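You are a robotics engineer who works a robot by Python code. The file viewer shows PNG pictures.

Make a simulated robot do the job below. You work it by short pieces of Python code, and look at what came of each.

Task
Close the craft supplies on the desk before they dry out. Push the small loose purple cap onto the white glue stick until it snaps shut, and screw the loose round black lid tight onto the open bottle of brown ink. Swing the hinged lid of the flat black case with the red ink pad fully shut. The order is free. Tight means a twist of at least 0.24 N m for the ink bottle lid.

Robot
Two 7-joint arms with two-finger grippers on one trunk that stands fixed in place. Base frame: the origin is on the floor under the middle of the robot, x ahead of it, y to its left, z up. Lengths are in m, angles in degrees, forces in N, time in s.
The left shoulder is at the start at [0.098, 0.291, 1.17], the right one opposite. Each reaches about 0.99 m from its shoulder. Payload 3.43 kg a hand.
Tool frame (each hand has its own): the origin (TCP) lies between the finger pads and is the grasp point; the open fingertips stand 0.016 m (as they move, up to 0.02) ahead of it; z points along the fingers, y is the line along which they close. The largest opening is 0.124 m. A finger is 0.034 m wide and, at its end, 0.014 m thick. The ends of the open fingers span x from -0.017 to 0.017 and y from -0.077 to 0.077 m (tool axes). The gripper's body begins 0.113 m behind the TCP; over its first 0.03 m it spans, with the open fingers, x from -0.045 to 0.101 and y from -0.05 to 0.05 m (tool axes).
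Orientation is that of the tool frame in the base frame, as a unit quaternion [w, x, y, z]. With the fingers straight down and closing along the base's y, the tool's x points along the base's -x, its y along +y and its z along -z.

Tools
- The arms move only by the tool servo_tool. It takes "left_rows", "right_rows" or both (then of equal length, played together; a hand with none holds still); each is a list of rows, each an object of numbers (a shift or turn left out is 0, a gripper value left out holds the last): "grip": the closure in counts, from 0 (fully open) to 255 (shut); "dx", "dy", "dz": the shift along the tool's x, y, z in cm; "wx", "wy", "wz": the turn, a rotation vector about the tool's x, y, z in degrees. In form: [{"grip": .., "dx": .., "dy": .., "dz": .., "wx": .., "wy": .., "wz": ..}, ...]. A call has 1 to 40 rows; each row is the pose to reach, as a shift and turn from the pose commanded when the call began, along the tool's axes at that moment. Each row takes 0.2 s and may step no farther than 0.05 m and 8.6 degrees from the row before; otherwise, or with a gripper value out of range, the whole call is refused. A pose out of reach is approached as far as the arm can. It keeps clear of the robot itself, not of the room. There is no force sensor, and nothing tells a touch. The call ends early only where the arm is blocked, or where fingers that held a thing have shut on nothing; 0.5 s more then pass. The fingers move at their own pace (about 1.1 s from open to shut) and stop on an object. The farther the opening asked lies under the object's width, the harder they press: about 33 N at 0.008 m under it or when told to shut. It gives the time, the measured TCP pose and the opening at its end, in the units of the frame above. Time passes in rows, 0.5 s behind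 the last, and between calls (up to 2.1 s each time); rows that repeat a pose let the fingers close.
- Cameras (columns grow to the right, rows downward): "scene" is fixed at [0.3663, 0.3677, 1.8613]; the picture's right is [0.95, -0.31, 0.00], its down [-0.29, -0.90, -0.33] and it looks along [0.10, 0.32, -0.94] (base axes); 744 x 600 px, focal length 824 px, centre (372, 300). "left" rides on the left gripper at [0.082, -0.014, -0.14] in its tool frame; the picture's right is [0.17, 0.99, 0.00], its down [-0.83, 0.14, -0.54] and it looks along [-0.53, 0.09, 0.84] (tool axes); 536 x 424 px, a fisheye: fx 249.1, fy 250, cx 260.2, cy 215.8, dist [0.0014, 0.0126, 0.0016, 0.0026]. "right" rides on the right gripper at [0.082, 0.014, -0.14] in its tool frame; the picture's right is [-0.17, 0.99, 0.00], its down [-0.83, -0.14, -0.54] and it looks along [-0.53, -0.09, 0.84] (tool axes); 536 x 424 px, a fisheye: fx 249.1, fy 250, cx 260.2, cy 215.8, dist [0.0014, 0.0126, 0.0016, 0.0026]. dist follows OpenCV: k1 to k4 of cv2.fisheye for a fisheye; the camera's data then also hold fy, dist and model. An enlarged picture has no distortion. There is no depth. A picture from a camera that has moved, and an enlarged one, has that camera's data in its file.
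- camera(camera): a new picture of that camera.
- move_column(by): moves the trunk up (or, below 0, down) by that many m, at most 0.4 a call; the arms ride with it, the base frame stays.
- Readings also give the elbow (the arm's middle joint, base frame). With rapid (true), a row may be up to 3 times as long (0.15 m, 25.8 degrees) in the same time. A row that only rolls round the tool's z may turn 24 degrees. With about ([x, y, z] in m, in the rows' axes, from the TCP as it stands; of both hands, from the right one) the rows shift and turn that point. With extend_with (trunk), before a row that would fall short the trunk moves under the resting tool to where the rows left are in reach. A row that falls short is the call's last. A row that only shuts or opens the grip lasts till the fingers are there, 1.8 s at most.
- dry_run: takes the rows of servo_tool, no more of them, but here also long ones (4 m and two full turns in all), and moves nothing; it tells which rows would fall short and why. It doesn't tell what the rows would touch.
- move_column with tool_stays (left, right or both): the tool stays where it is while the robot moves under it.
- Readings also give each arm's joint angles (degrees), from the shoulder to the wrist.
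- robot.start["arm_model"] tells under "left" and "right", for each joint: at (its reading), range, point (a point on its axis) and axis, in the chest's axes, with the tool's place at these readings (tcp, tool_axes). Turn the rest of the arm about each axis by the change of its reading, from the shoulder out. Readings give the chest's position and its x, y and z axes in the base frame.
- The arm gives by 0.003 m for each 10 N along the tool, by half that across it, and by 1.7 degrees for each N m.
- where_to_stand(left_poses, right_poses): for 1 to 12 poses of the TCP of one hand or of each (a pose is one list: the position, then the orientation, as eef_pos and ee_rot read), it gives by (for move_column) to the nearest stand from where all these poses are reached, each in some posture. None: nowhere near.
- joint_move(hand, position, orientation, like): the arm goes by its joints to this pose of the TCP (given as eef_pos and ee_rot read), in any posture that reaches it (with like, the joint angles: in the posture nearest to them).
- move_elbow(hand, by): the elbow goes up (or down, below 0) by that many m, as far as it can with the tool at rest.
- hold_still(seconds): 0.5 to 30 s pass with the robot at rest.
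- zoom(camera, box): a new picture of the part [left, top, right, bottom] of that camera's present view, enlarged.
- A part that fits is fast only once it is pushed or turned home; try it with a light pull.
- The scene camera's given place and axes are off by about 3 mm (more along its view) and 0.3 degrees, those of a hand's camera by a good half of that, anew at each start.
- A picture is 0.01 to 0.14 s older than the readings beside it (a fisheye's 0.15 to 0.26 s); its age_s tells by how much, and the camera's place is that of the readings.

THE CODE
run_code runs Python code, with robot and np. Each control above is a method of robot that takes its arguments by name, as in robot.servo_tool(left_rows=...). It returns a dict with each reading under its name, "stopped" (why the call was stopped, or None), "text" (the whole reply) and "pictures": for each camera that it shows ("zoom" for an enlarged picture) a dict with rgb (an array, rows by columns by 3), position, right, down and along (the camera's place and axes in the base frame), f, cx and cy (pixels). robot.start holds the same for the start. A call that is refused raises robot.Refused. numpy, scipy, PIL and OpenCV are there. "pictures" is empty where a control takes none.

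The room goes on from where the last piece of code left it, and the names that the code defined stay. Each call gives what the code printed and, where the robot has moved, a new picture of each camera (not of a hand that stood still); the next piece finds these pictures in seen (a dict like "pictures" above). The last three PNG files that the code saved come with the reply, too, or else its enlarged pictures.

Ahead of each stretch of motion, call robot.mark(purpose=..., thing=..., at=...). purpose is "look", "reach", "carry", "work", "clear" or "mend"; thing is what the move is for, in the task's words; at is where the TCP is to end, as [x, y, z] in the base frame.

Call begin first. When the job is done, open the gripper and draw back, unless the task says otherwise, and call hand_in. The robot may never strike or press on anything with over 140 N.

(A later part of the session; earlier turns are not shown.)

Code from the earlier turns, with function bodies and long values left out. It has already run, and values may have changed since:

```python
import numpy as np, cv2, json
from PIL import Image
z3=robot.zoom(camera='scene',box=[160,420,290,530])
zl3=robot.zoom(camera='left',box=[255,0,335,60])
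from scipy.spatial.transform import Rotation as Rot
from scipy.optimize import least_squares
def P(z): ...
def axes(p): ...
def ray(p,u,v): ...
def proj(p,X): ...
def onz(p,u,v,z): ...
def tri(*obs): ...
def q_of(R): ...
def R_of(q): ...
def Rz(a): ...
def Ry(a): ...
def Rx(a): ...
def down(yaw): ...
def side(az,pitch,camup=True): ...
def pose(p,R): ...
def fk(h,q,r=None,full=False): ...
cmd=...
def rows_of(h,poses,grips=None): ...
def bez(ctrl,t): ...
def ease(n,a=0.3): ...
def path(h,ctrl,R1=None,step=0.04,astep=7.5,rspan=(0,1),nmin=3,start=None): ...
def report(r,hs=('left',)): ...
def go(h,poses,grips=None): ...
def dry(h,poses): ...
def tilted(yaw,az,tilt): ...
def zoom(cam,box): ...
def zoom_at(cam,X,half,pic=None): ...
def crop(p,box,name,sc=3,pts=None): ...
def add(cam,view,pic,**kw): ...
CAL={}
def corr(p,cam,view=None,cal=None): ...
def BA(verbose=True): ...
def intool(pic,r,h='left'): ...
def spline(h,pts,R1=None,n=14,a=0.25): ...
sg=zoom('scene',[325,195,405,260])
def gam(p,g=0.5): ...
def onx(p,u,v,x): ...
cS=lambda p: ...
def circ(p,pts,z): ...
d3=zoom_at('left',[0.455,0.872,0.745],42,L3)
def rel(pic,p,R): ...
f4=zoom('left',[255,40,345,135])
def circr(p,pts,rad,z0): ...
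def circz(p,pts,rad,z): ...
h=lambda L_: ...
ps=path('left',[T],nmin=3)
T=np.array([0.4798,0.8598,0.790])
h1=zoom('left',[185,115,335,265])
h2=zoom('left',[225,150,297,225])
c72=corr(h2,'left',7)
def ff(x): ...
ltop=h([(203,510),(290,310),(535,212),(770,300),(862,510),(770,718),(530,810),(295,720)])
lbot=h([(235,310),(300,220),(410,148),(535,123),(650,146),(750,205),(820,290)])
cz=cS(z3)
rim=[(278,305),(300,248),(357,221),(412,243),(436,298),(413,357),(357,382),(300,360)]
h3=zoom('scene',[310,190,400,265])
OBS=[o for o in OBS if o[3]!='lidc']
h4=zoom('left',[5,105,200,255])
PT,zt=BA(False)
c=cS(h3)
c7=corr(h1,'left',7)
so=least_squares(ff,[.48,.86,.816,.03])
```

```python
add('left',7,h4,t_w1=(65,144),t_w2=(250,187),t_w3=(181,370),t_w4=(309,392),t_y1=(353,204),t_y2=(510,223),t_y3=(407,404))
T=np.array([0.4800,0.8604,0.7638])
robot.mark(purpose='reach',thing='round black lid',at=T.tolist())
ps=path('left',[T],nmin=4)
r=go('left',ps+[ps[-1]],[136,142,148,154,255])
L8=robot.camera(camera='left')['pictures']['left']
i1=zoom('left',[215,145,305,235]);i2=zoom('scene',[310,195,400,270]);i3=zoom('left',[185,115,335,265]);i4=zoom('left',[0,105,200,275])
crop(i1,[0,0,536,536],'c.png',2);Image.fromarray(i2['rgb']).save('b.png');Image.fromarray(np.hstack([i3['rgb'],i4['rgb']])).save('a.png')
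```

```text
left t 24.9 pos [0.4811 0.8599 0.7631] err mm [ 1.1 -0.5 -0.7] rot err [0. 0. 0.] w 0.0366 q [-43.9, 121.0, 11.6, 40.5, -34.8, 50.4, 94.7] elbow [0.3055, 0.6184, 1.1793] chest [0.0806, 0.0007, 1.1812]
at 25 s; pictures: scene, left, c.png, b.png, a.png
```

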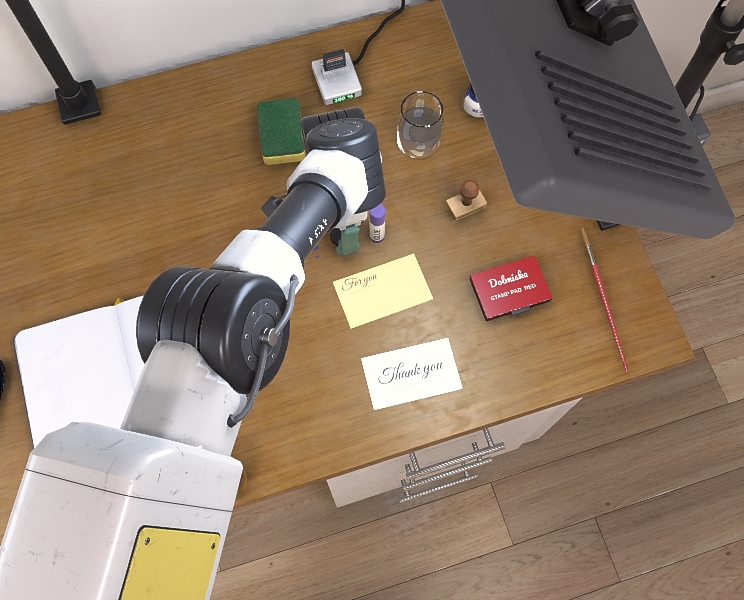

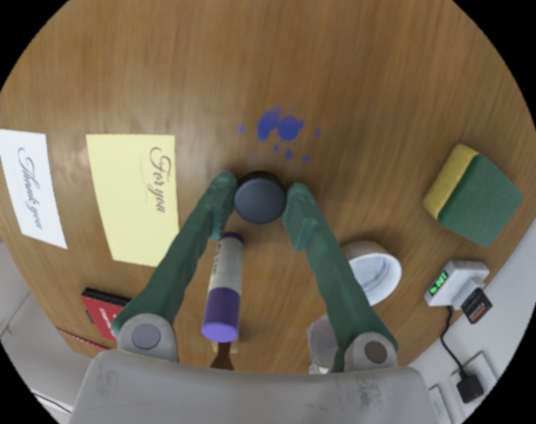

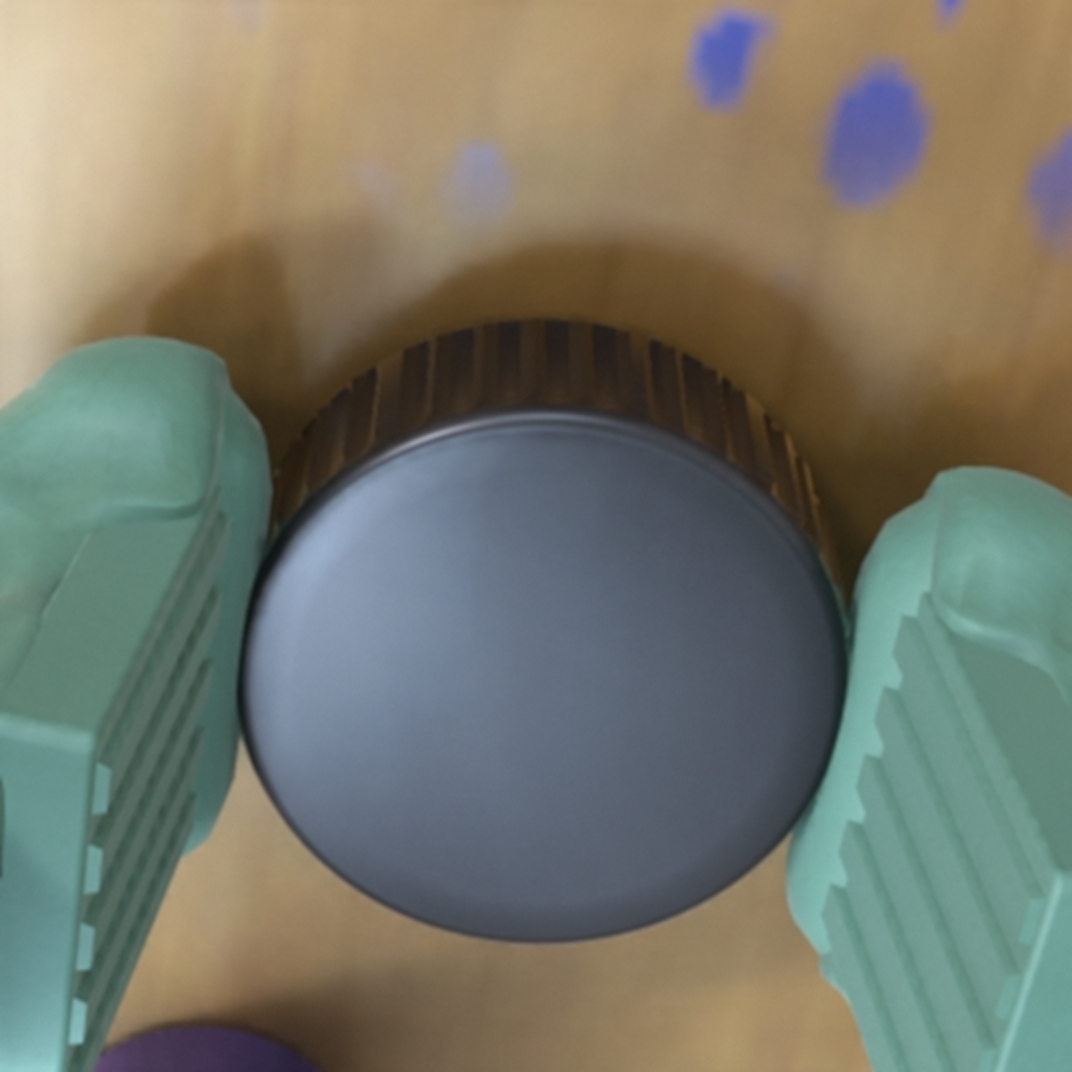

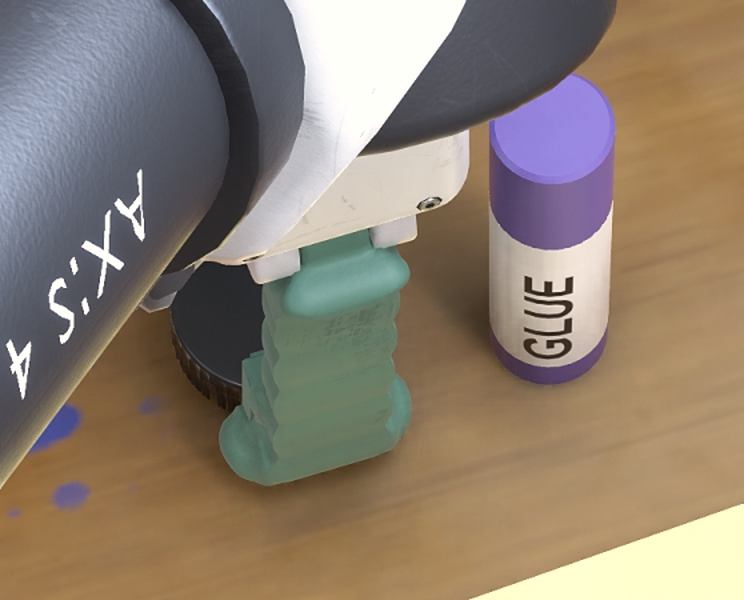

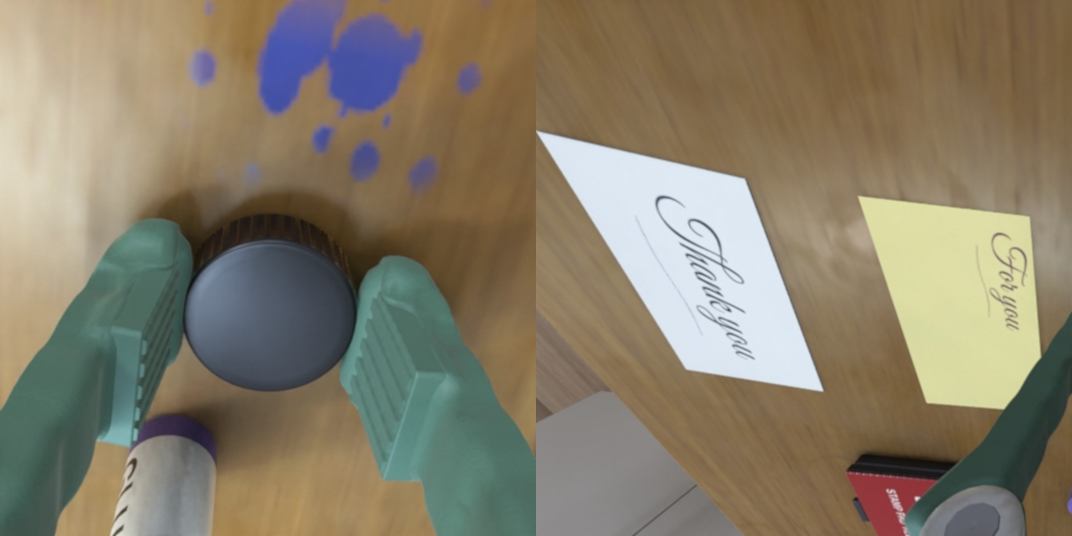

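```python
add('left',8,i3,t_s1=(469,78),t_s2=(423,173),t_s3=(365,160))
add('left',8,i4,t_w2=(209,179),t_w3=(150,369),t_w4=(287,392),t_y1=(322,196),t_y2=(494,217),t_y3=(390,403))
PT,zt=BA(False);print(zt)
ltop8=h([(241,680),(325,490),(545,410),(770,495),(848,675),(765,862),(540,943),(325,866)])
lbot8=h([(275,470),(335,397),(430,341),(545,319),(650,337),(740,390),(805,465)])
c8=corr(i1,'left',8)
print(circ(c8,ltop8,zt+0.0122),circ(c8,lbot8,zt))
lid_cam=axes(c8).T@(np.r_[circ(c8,lbot8,zt)[0][:2],zt]-c8['position']);print(lid_cam)
BT=np.array([0.2303,0.5672,0.786])
for yaw in (45,70,90,110,130,150):
    ps=path('left',[[0.478,0.8604,0.88],[0.2303,0.5672,0.92],[0.2303,0.5672,0.855]],down(yaw),step=0.045,astep=8.4,rspan=(0.1,1))
    ps+=[(np.array([0.2303,0.5672,0.805]),down(yaw))]
    n=len(ps)
    print('yaw',yaw,n);dry('left',ps)
```

```text
0.7417789787384756
(array([0.4804, 0.8609, 0.0183]), np.float64(0.0002)) (array([0.4804, 0.8607, 0.0186]), np.float64(0.0001))
[ 0.0002 -0.0158  0.1815]
yaw 45 14
every row is in reach
yaw 70 14
left hand would fall short: row 11, 12, 13, 14 (row 11: joint 7 at its end (1 is at the shoulder); short by 0.02 m and 4.0 degrees; another posture of the arm reaches the last pose; with extend_with the robot looks for a place from which the rows are in reach)
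yaw 90 17
left hand would fall short: row 12, 13, 14, 15, 16, 17 (row 12: joint 5, 7 at its end (1 is at the shoulder); short by 0.02 m and 5.0 degrees; another posture of the arm reaches the last pose; with extend_with the robot looks for a place from which the rows are in reach)
yaw 110 20
left hand would fall short: row 13, 14, 15, 16, 17, 18, 19, 20 (row 13: joint 5, 7 at its end (1 is at the shoulder); short by 0.02 m and 6.0 degrees; another posture of the arm reaches the last pose; with extend_with the robot looks for a place from which the rows are in reach)
yaw 130 23
left hand would fall short: row 14, 15, 16, 17, 18, 19, 20, 21, 22, 23 (row 14: joint 5, 7 at its end (1 is at the shoulder); short by 0.022 m and 7.0 degrees; another posture of the arm reaches the last pose; with extend_with the robot looks for a place from which the rows are in reach)
yaw 150 27
left hand would fall short: row 15, 16, 17, 18, 19, 20, 21, 22, 23, 24, 25, 26, 27 (row 15: joint 5, 7 at its end (1 is at the shoulder); short by 0.011 m and 4.0 degrees; another posture of the arm reaches the last pose; with extend_with the robot looks for a place from which the rows are in reach)
at 25 s; pictures: scene
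```

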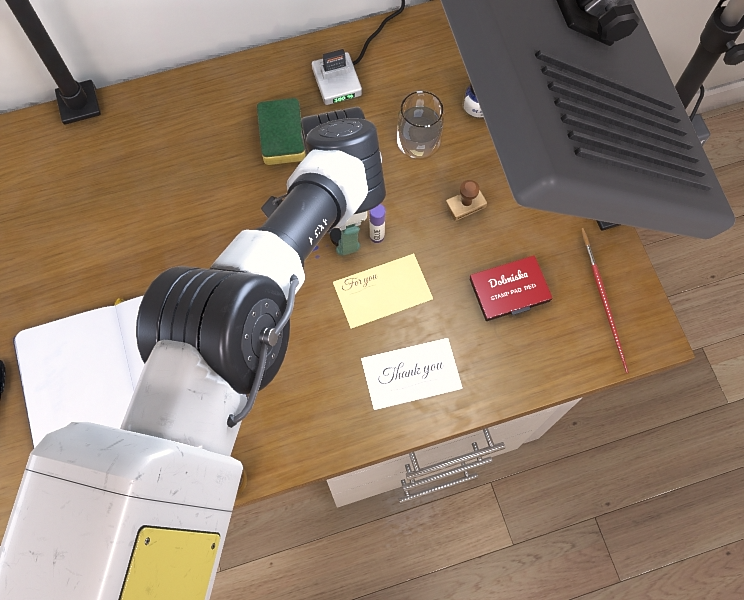

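```python
for yaw in (45,52,58):
    ps=path('left',[[0.478,0.8604,0.88],[0.2303,0.5672,0.92],[0.2303,0.5672,0.855]],down(yaw),step=0.045,astep=8.4,rspan=(0.1,1))
    ps+=[(np.array([0.2303,0.5672,0.80]),down(yaw))]
    n=len(ps)
    ps+=[(np.array([0.2303,0.5672,0.80]),down(yaw-20*k)) for k in range(1,22)]
    print('yaw',yaw,n);dry('left',ps)
for X in ([0.33,0.40,0.83],[0.38,0.38,0.83],[0.38,0.35,0.85],[0.30,0.42,0.83]):
    for az,pitch in ((75,0),(75,15),(85,10),(65,15),(70,25)):
        a=robot.where_to_stand(right_poses=[pose(X,side(az,pitch))],left_poses=[pose(np.array(X)+[0,0,0.04],down(-180))])
        print(X,az,pitch,a['by'])
```

```text
yaw 45 14
left hand would fall short: row 26, 27, 28, 29, 30, 31 (row 26: joint 7 at its end (1 is at the shoulder); short by 0.0 m and 106.0 degrees; another posture of the arm reaches the last pose; with extend_with the robot looks for a place from which the rows are in reach)
yaw 52 14
left hand would fall short: row 26, 27, 28, 29, 30, 31, 32 (row 26: joint 7 at its end (1 is at the shoulder); short by 0.0 m and 112.0 degrees; another posture of the arm reaches the last pose; with extend_with the robot looks for a place from which the rows are in reach)
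yaw 58 14
left hand would fall short: row 13, 26, 27, 28, 29, 30, 31, 32 (row 13: joint 7 at its end (1 is at the shoulder); short by 0.004 m and 1.0 degrees; another posture of the arm reaches the last pose; with extend_with the robot looks for a place from which the rows are in reach)
[0.33, 0.4, 0.83] 75 0 None
[0.33, 0.4, 0.83] 75 15 0.1
[0.33, 0.4, 0.83] 85 10 0.1
[0.33, 0.4, 0.83] 65 15 None
[0.33, 0.4, 0.83] 70 25 None
[0.38, 0.38, 0.83] 75 0 0.0
[0.38, 0.38, 0.83] 75 15 0.0
[0.38, 0.38, 0.83] 85 10 0.0
[0.38, 0.38, 0.83] 65 15 0.0
[0.38, 0.38, 0.83] 70 25 0.0
[0.38, 0.35, 0.85] 75 0 -0.2
[0.38, 0.35, 0.85] 75 15 0.1
[0.38, 0.35, 0.85] 85 10 -0.2
[0.38, 0.35, 0.85] 65 15 0.1
[0.38, 0.35, 0.85] 70 25 0.1
[0.3, 0.42, 0.83] 75 0 None
[0.3, 0.42, 0.83] 75 15 None
[0.3, 0.42, 0.83] 85 10 0.1
[0.3, 0.42, 0.83] 65 15 None
[0.3, 0.42, 0.83] 70 25 None
at 25 s; pictures: scene
```

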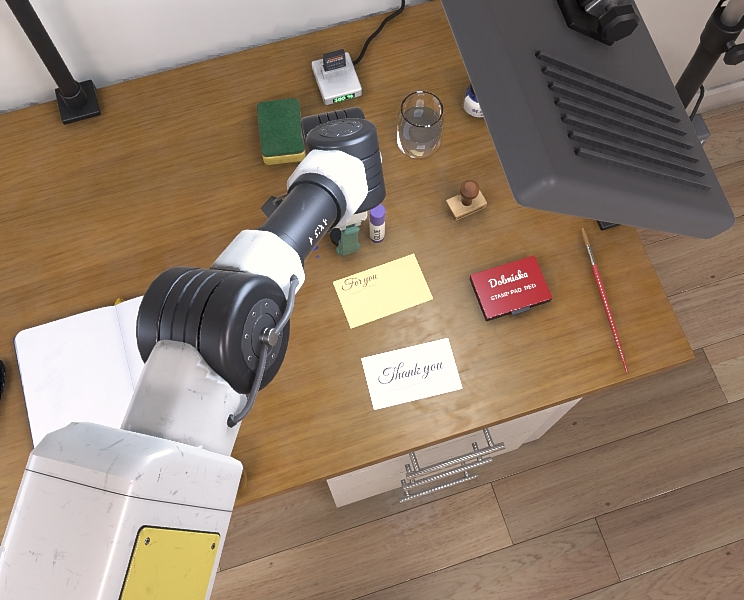

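```python
def rows_of(h,poses,grips=None):
    p0,R0=cmd[h];rows=[];prev=np.zeros(3)
    for i,(p,R) in enumerate(poses):
        d=R0.T@(np.array(p)-p0)*100;w=Rot.from_matrix(R0.T@R).as_rotvec(degrees=True)
        a=np.linalg.norm(w)
        ax=w/a if a>1e-6 else (prev/np.linalg.norm(prev) if np.linalg.norm(prev)>0 else np.zeros(3))
        w=min((w+360*k*ax for k in range(-2,3)),key=lambda c:np.linalg.norm(c-prev));prev=w
        w=w.round(5);d=d.round(5)
        row=dict(dx=float(d[0]),dy=float(d[1]),dz=float(d[2]),wx=float(w[0]),wy=float(w[1]),wz=float(w[2]))
        if grips is not None and grips[i] is not None: row['grip']=float(grips[i])
        rows.append(row)
    return rows
for yaw in (45,52):
    ps=path('left',[[0.478,0.8604,0.88],[0.2303,0.5672,0.92],[0.2303,0.5672,0.855]],down(yaw),step=0.045,astep=8.4,rspan=(0.1,1))
    ps+=[(np.array([0.2303,0.5672,0.80]),down(yaw))]
    n=len(ps)
    ps+=[(np.array([0.2303,0.5672,0.80]),down(yaw-20*k)) for k in range(1,26)]
    print('yaw',yaw,n);dry('left',ps)
```

```text
yaw 45 14
Traceback (most recent call last):
  File "code33", line 19, in <module>
    print('yaw',yaw,n);dry('left',ps)
                       ~~~^^^^^^^^^^^
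  File "code9", line 49, in dry
    r=robot.dry_run(**{h+'_rows':rows_of(h,poses)});print(r['text']);return r
Refused: 415.0 is not a number from -400 to 400
at 25 s; pictures: none, as the robot has not moved
```

```python
for yaw in (45,52):
    ps=path('left',[[0.478,0.8604,0.88],[0.2303,0.5672,0.92],[0.2303,0.5672,0.855]],down(yaw),step=0.045,astep=8.4,rspan=(0.1,1))
    ps+=[(np.array([0.2303,0.5672,0.80]),down(yaw))]
    n=len(ps)
    ps+=[(np.array([0.2303,0.5672,0.80]),down(yaw-20*k)) for k in range(1,23)]
    print('yaw',yaw,n);dry('left',ps)
```

```text
yaw 45 14
left hand would fall short: row 31, 32, 33, 34, 35, 36 (row 31: joint 7 at its end (1 is at the shoulder); short by 0.0 m and 8.0 degrees; another posture of the arm reaches the last pose; with extend_with the robot looks for a place from which the rows are in reach)
yaw 52 14
left hand would fall short: row 32, 33, 34, 35, 36 (row 32: joint 7 at its end (1 is at the shoulder); short by 0.0 m and 20.0 degrees; another posture of the arm reaches the last pose; with extend_with the robot looks for a place from which the rows are in reach)
at 25 s; pictures: scene
```

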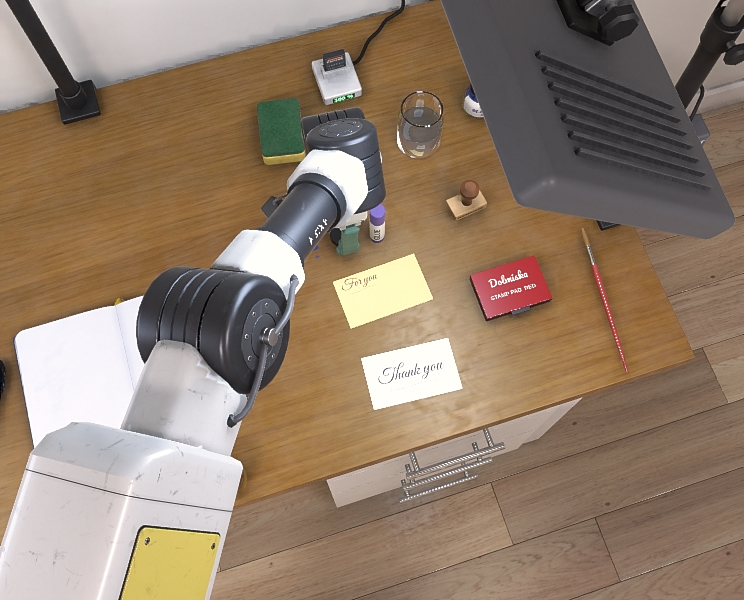

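```python
T=np.array([0.2300,0.5670,0.855])
robot.mark(purpose='carry',thing='round black lid',at=T.tolist())
ps=path('left',[[0.476,0.8604,0.88],[0.2303,0.5672,0.92],T],down(50),step=0.045,astep=8.4,rspan=(0.15,1))
r=go('left',ps);r9=r
print(r['text'])
L9=robot.camera(camera='left')['pictures']['left']
j1=zoom('left',[215,145,305,235]);j2=zoom('left',[205,115,315,225]);j3=zoom('right',[470,0,536,60]);j4=zoom('scene',[170,430,280,520])
crop(j2,[0,0,536,536],'c.png',2);Image.fromarray(np.hstack([j1['rgb'],j3['rgb']])).save('a.png');Image.fromarray(j4['rgb']).save('b.png')
```

```text
left t 28.5 pos [0.2307 0.566  0.8549] err mm [ 0.7 -1.  -0.1] rot err [-0.1  -0.05 -0.1 ] w 0.0366 q [61.7, 125.2, -58.8, 140.2, -49.9, 1.8, 165.5] elbow [0.0216, 0.622, 1.3536] chest [0.0805, 0.0008, 1.1817]
clock: 28.5
left_eef_pos: [0.2307, 0.566, 0.8549]
left_ee_rot: [0.0, -0.422, 0.907, -0.001]
left_width: 0.0366
left_joint angles: [61.7, 125.2, -58.8, 140.2, -49.9, 1.8, 165.5]
left_elbow: [0.0216, 0.622, 1.3536]
right_eef_pos: [0.5107, 0.0151, 1.0605]
right_ee_rot: [0.002, 0.001, 1.0, 0.002]
right_width: 0.1239
right_joint angles: [169.6, -1.8, -112.0, 93.6, -62.8, 43.1, -172.5]
right_elbow: [0.3781, -0.2506, 1.4301]
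left joints allow a turn about the tool's z of: [330.0, 0.0]
trunk travel left (down, up): [-0.321, 0.27]
chest position: [0.0805, 0.0008, 1.1817]
chest axes: [[0.8224, 0.0, -0.5689], [-0.0001, 1.0, -0.0001], [0.5689, 0.0001, 0.8224]]
at 28 s; pictures: scene, left, c.png, a.png, b.png
```

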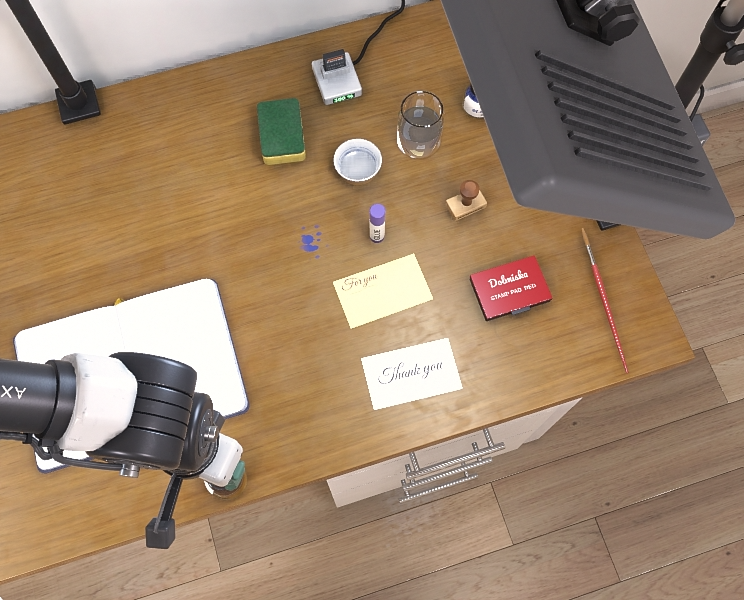

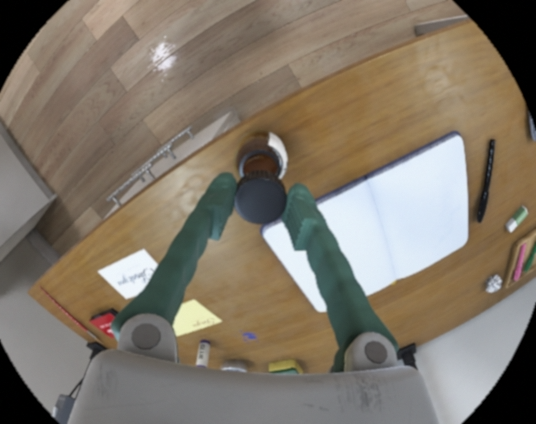

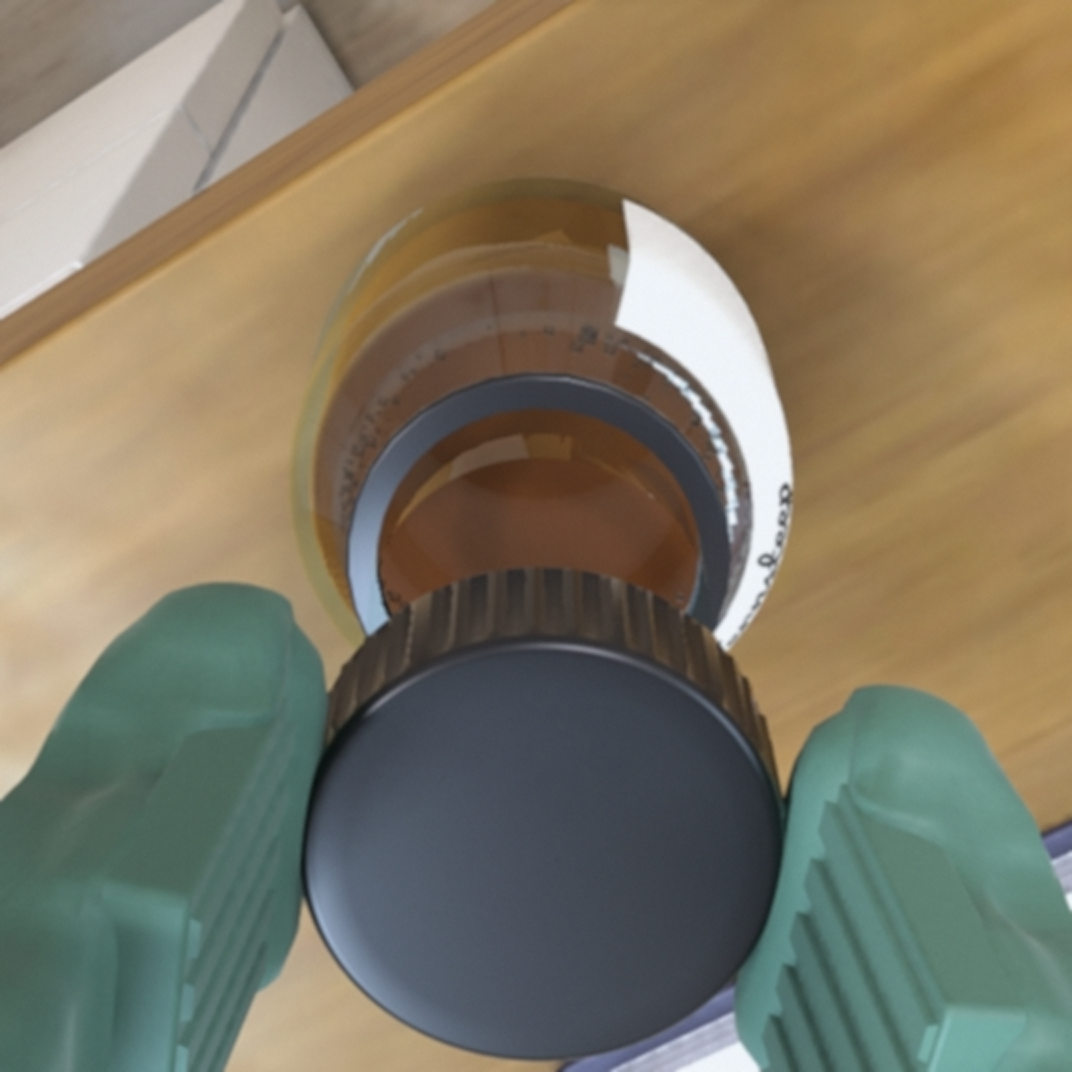

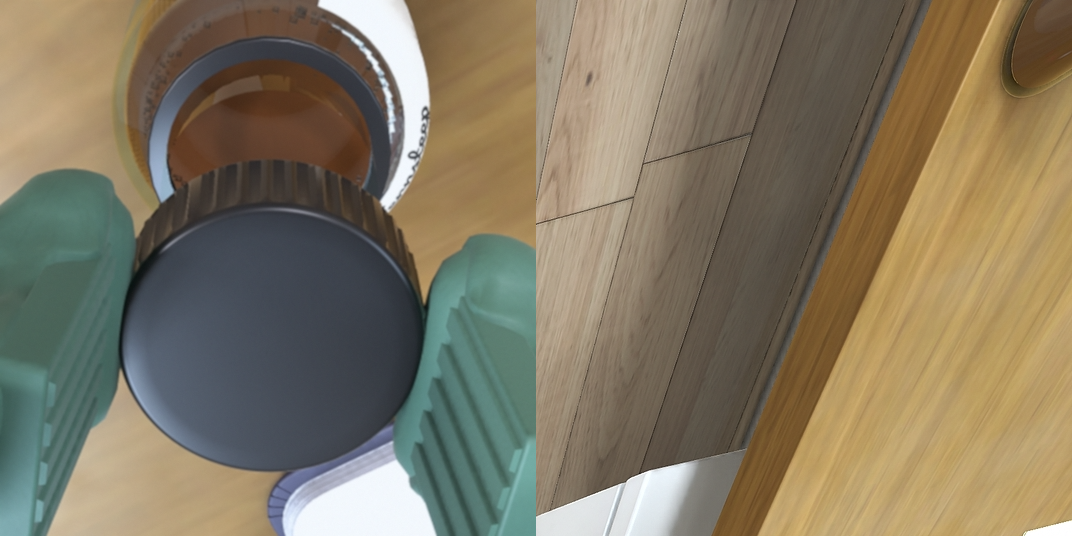

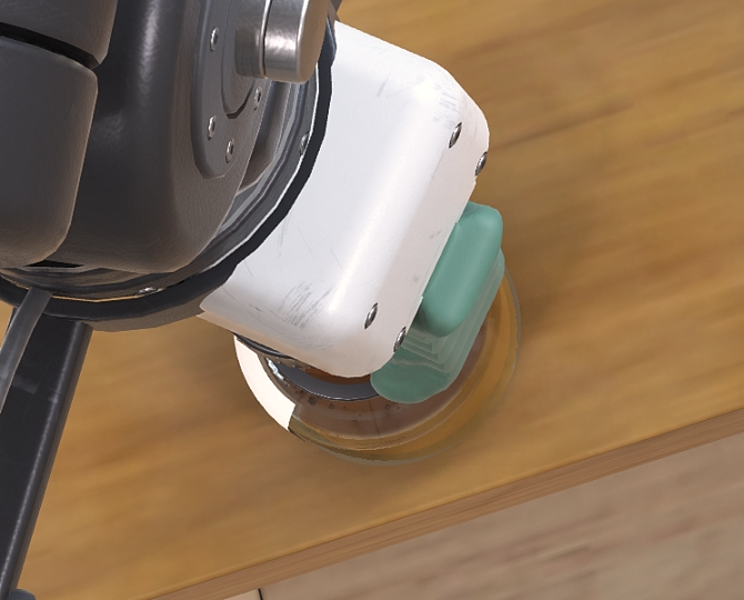

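```python
j5=zoom('left',[85,235,275,355])
j6=zoom('left',[225,315,275,355])
crop(j5,[0,0,536,536],'a.png',2);Image.fromarray(j6['rgb']).save('b.png');crop(z3,[240,180,520,460],'c.png',4)
```

```text
at 28 s; pictures: a.png, b.png, c.png
```

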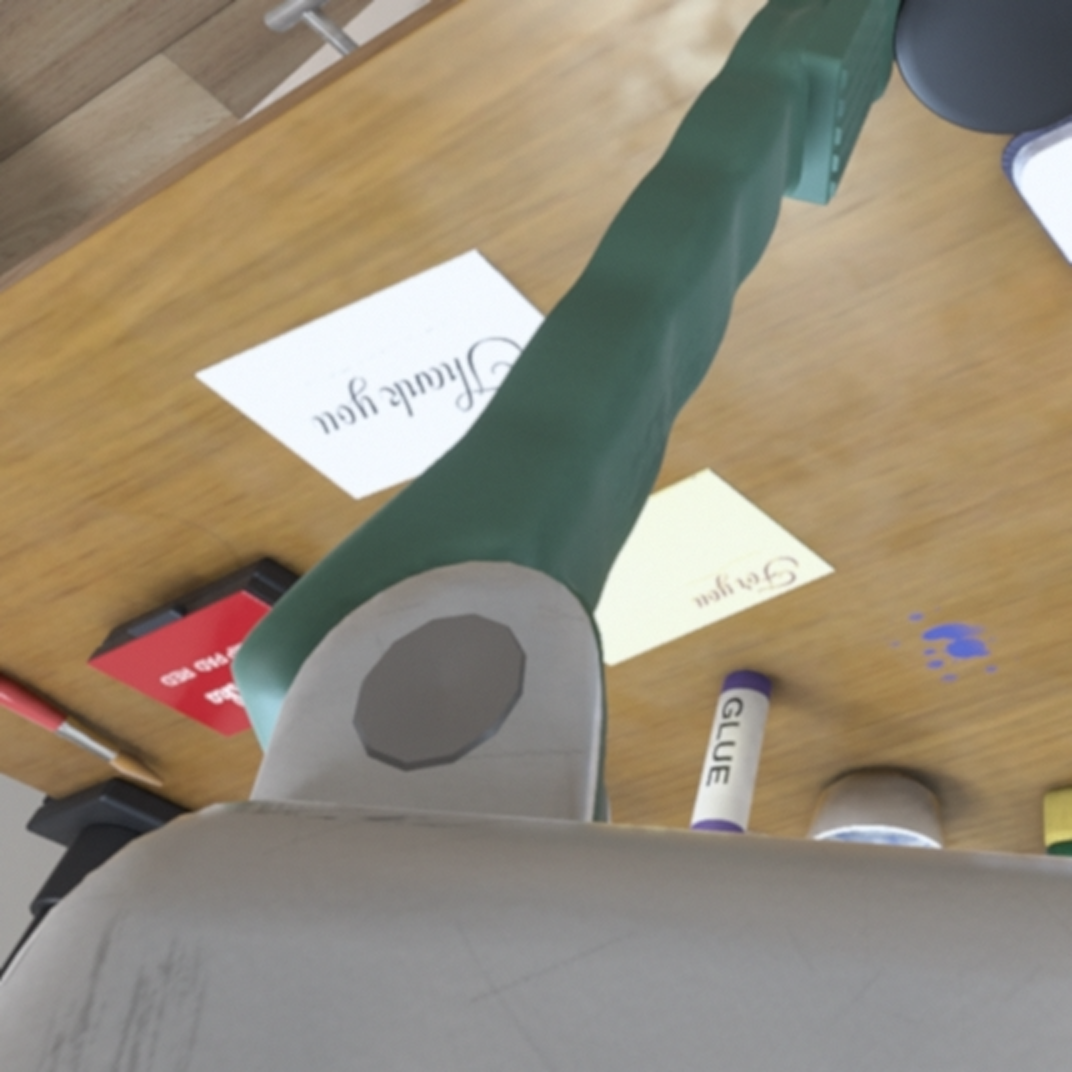

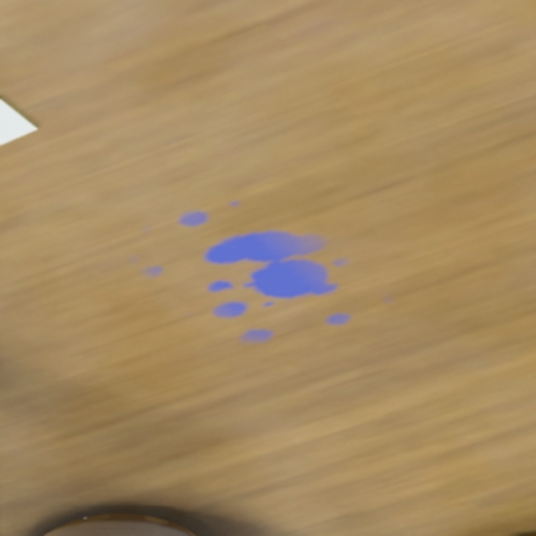

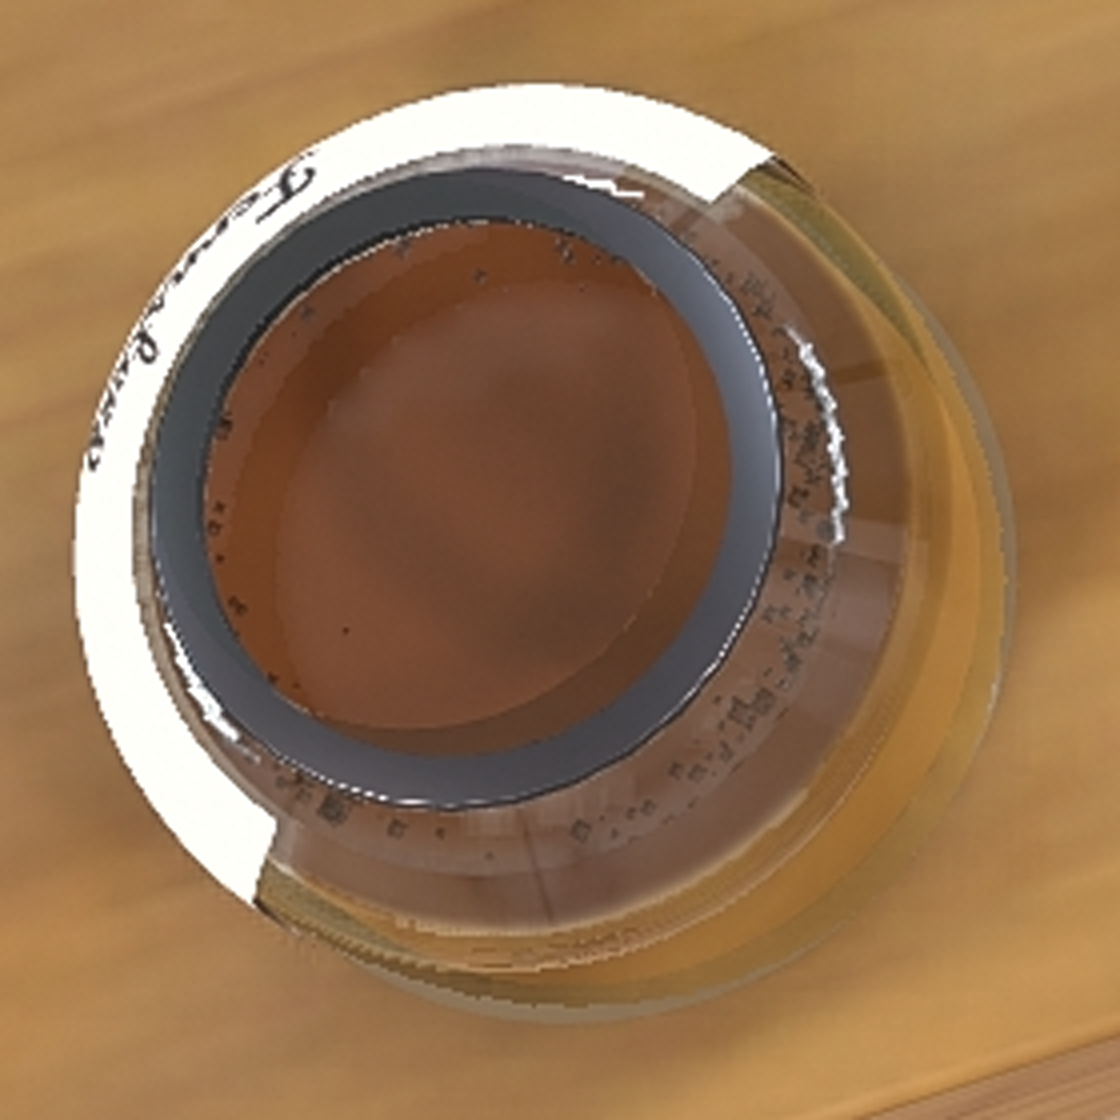

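```python
add('left',9,j5,t_w1=(238,124.5),t_w3=(97,187.5),t_w4=(179,249.5),t_y1=(354,234),t_y2=(418,285),t_y4=(305.5,333),cFL=(121.5,295))
add('left',9,j6,t_s1=(338,319),t_s2=(257,336),t_s3=(230,310))
add('left',9,j2,labA=(307,162.5));add('scene',0,z3,labA=(240+276/4,180+822/4),labB=(240+711/4,180+203/4));add('left',0,zl3,labB=(268,170))
PT,zt=BA()
q4=lambda L_:[(240+u/4,180+v/4) for u,v in L_]
rimS=q4([(152,500),(190,335),(300,215),(470,168),(640,220),(745,335),(781,480),(745,630),(640,745),(450,806),(290,760),(185,640)])
rimL=h([(366,633),(346,560),(365,485),(420,415),(535,373),(650,405),(710,480),(731,560),(716,625)])
c9=corr(j2,'left',9)
for z in (0.784,0.786,0.788,0.79,0.792):print(z,circ(cS(z3),rimS,z),circ(c9,rimL,z))
lidw=c9['position']+axes(c9)@lid_cam;print('lid bottom',lidw)
```

```text
zt 0.7417226255876342 0.0015118505763125083 rms 0.2877916627823903
scene [ 0.1 -1.9  3.1] [ 0.31  0.09 -0.09] sd [2.5 2.7 2.1]
left [-1.3 -0.6 -0.9] [-0.02  0.06  0.04] sd [1.1 1.2 1.2]
right [-0.2  0.1  0.6] [-0.03 -0.08 -0.02] sd [1.6 1.5 1.6]
('left', 0) [0.1 0.  0.1] [-0.03  0.04 -0.04] sd [0.5 0.5 0.5]
('left', 1) [ 0.1 -0.5 -0.1] [ 0.09 -0.    0.04] sd [0.4 0.5 0.5]
('left', 2) [-0.5  0.4  0.5] [-0.06 -0.03 -0.04] sd [0.4 0.5 0.5]
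('left', 3) [ 0.6  1.  -1.4] [-0.27 -0.02 -0.03] sd [0.4 0.6 0.7]
('left', 4) [-0.2 -0.4  0.5] [ 0.08  0.06 -0.01] sd [0.4 0.4 0.5]
('left', 5) [0.2 0.  0.3] [-0.01  0.05  0.06] sd [0.4 0.4 0.4]
('left', 7) [ 0.1 -1.6 -0.4] [0.18 0.   0.03] sd [0.4 0.6 0.4]
('left', 8) [-0.6  0.5  0. ] [-0.04 -0.07 -0.03] sd [0.4 0.4 0.4]
('left', 9) [0.  0.1 0. ] [0.01 0.   0.04] sd [0.5 0.5 0.5]
('right', 0) [-0.  0.  0.] [-0.01 -0.01  0.  ] sd [0.5 0.5 0.5]
('right', 2) [-0. -0.  0.] [-0.   -0.02 -0.01] sd [0.5 0.5 0.5]
cBL [0.6352 0.7392 0.7572]
cFL [0.6358 0.6701 0.757 ]
capc [0.3516 0.8995 0.769 ]
gluec [0.5297 0.8449 0.8159]
labA [0.2143 0.5518 0.7811]
labB [0.2475 0.5794 0.7823]
lidTR [0.7343 0.7655 0.8165]
padBL [0.6419 0.7326 0.7538]
padBR [0.7271 0.7329 0.7538]
padFL [0.6423 0.6777 0.7531]
padFR [0.7269 0.6773 0.7546]
t_s1 [0.4289 0.8903 0.7417]
t_s2 [0.4488 0.8866 0.7418]
t_s3 [0.448  0.8743 0.7417]
t_w1 [0.445  0.5976 0.7416]
t_w2 [0.4503 0.6731 0.7417]
t_w3 [0.571  0.5887 0.7418]
t_w4 [0.5764 0.6643 0.7418]
t_y1 [0.4496 0.7194 0.7416]
t_y2 [0.4457 0.7951 0.7417]
t_y3 [0.5758 0.7259 0.7418]
t_y4 [0.572  0.8015 0.7418]
0.784 (array([0.2299, 0.5672, 0.0186]), np.float64(0.0005)) (array([0.232 , 0.5677, 0.0189]), np.float64(0.0003))
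0.786 (array([0.2302, 0.5668, 0.0186]), np.float64(0.0005)) (array([0.2316, 0.567 , 0.0188]), np.float64(0.0003))
0.788 (array([0.2304, 0.5665, 0.0185]), np.float64(0.0005)) (array([0.2311, 0.5663, 0.0186]), np.float64(0.0003))
0.79 (array([0.2307, 0.5661, 0.0185]), np.float64(0.0005)) (array([0.2307, 0.5656, 0.0184]), np.float64(0.0003))
0.792 (array([0.2309, 0.5657, 0.0185]), np.float64(0.0005)) (array([0.2303, 0.5649, 0.0182]), np.float64(0.0003))
lid bottom [0.2314 0.567  0.8332]
at 28 s; pictures: none, as the robot has not moved
```

```python
T=np.array([0.2295,0.5661,0.8145])
robot.mark(purpose='carry',thing='round black lid',at=T.tolist())
r=go('left',path('left',[[0.2295,0.5661,0.845],T],nmin=6))
k1=zoom('left',[215,145,305,235]);k2=zoom('left',[205,115,315,225]);k4=zoom('scene',[170,430,280,520])
crop(k1,[0,0,536,536],'c.png',2);Image.fromarray(k2['rgb']).save('a.png');Image.fromarray(k4['rgb']).save('b.png')
print(k1['position']-j1['position'])
```

```text
left t 29.9 pos [0.229  0.566  0.8198] err mm [-0.5 -0.1  5.3] rot err [ 0.2  -0.16 -0.1 ] w 0.0366 q [60.2, 120.5, -62.8, 138.4, -47.7, -3.8, 164.1] elbow [0.0344, 0.6391, 1.3292] chest [0.0807, -0.0011, 1.1815]
[-0.0007 -0.0002 -0.0351]
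at 30 s; pictures: scene, left, c.png, a.png, b.png
```

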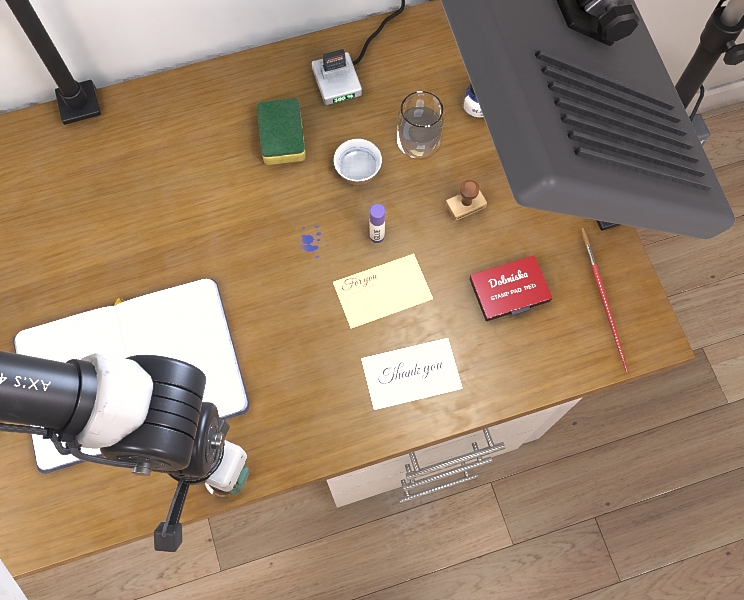

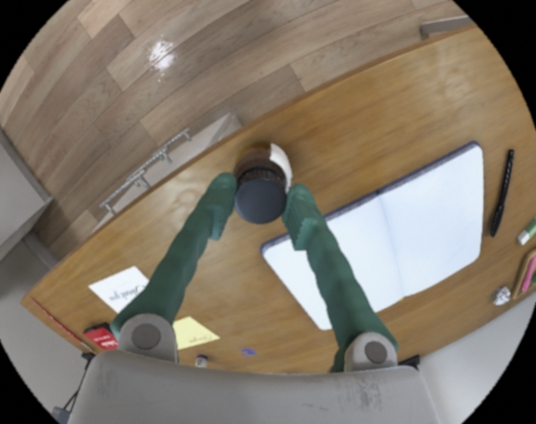

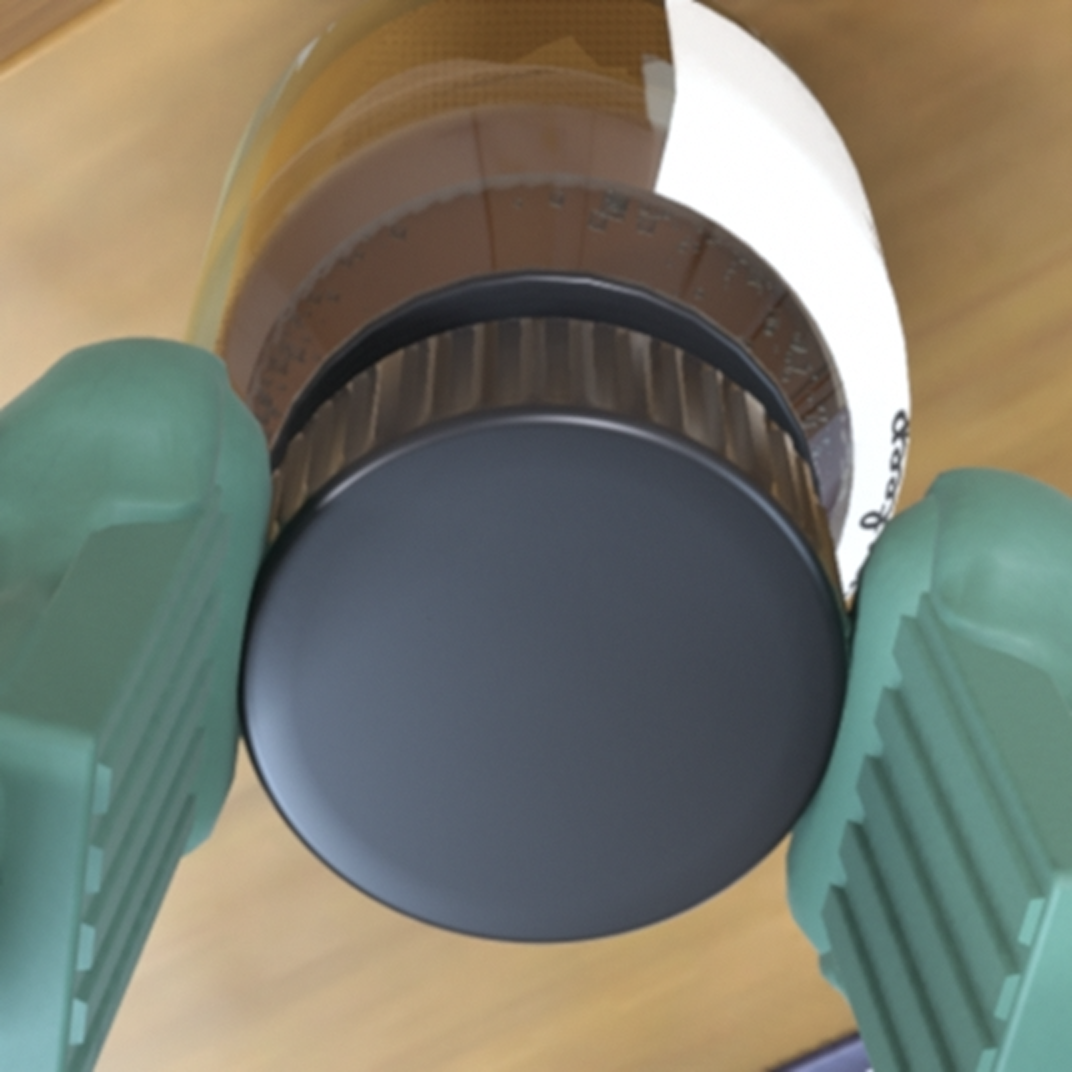

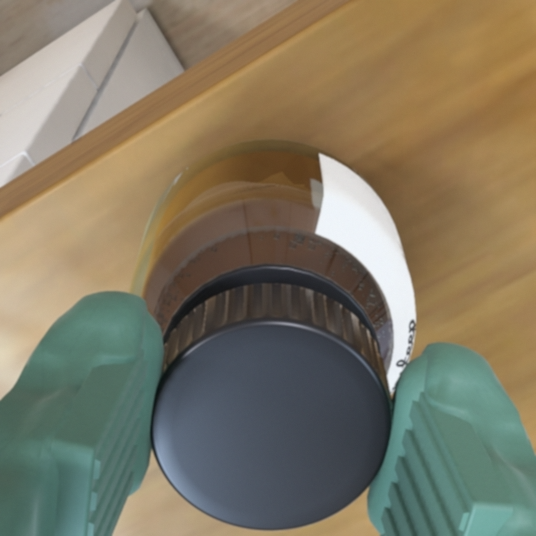

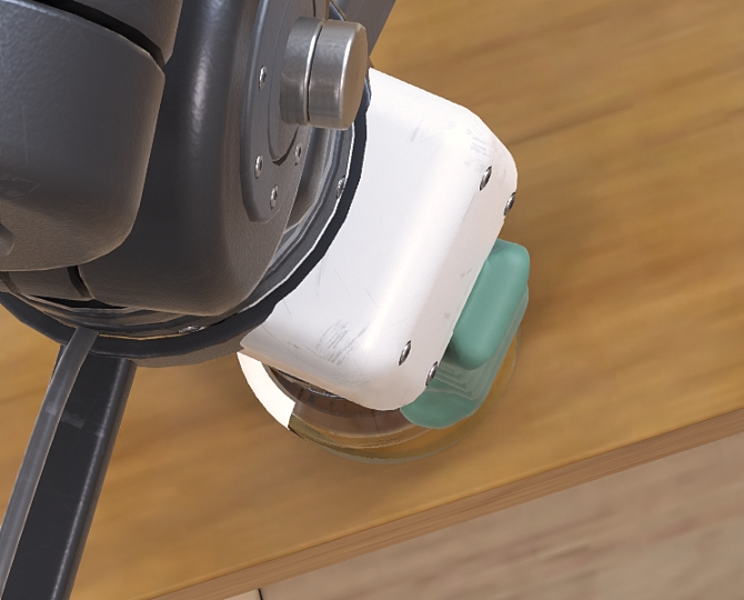

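```python
k5=zoom('left',[75,250,275,370]);k6=zoom('left',[225,330,275,370])
crop(k5,[0,0,536,536],'a.png',2);Image.fromarray(k6['rgb']).save('b.png')
k7=zoom('left',[235,155,285,190]);im=cv2.resize(gam(k7,0.6),None,fx=2,fy=2,interpolation=cv2.INTER_CUBIC);Image.fromarray(im).save('c.png')
c10=corr(k1,'left')
rimK=h([(275,440),(305,385),(365,325),(440,287),(535,270),(630,284),(705,320),(765,375),(808,445)])
for z in (0.786,0.788,0.79,0.792,0.794,0.796,0.798):
    a=circ(c9,rimL,z);print(z,a,circz(c10,rimK,a[0][2],z),circ(c10,rimK,z))
print(c10['position']+axes(c10)@lid_cam)
print(tri((c9,307,162.5),(c10,327,95.5)))
```

```text
0.786 (array([0.2316, 0.567 , 0.0188]), np.float64(0.0003)) (array([0.2319, 0.5685]), np.float64(0.00017)) (array([0.232 , 0.5687, 0.0189]), np.float64(0.0001))
0.788 (array([0.2311, 0.5663, 0.0186]), np.float64(0.0003)) (array([0.2314, 0.5677]), np.float64(0.00016)) (array([0.2314, 0.5678, 0.0187]), np.float64(0.0001))
0.79 (array([0.2307, 0.5656, 0.0184]), np.float64(0.0003)) (array([0.2309, 0.5669]), np.float64(0.00014)) (array([0.2309, 0.567 , 0.0185]), np.float64(0.0001))
0.792 (array([0.2303, 0.5649, 0.0182]), np.float64(0.0003)) (array([0.2304, 0.566 ]), np.float64(0.00013)) (array([0.2304, 0.5661, 0.0183]), np.float64(0.0001))
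0.794 (array([0.2299, 0.5642, 0.018 ]), np.float64(0.0003)) (array([0.2299, 0.5652]), np.float64(0.00012)) (array([0.2299, 0.5652, 0.0181]), np.float64(0.0001))
0.796 (array([0.2295, 0.5635, 0.0179]), np.float64(0.0003)) (array([0.2294, 0.5644]), np.float64(0.0001)) (array([0.2294, 0.5644, 0.0178]), np.float64(0.0001))
0.798 (array([0.2291, 0.5628, 0.0177]), np.float64(0.0003)) (array([0.2289, 0.5636]), np.float64(0.00011)) (array([0.2289, 0.5635, 0.0176]), np.float64(0.0001))
[0.2309 0.567  0.7983]
(array([0.2117, 0.5468, 0.7996]), [0.0004, 0.0004])
at 30 s; pictures: a.png, b.png, c.png
```

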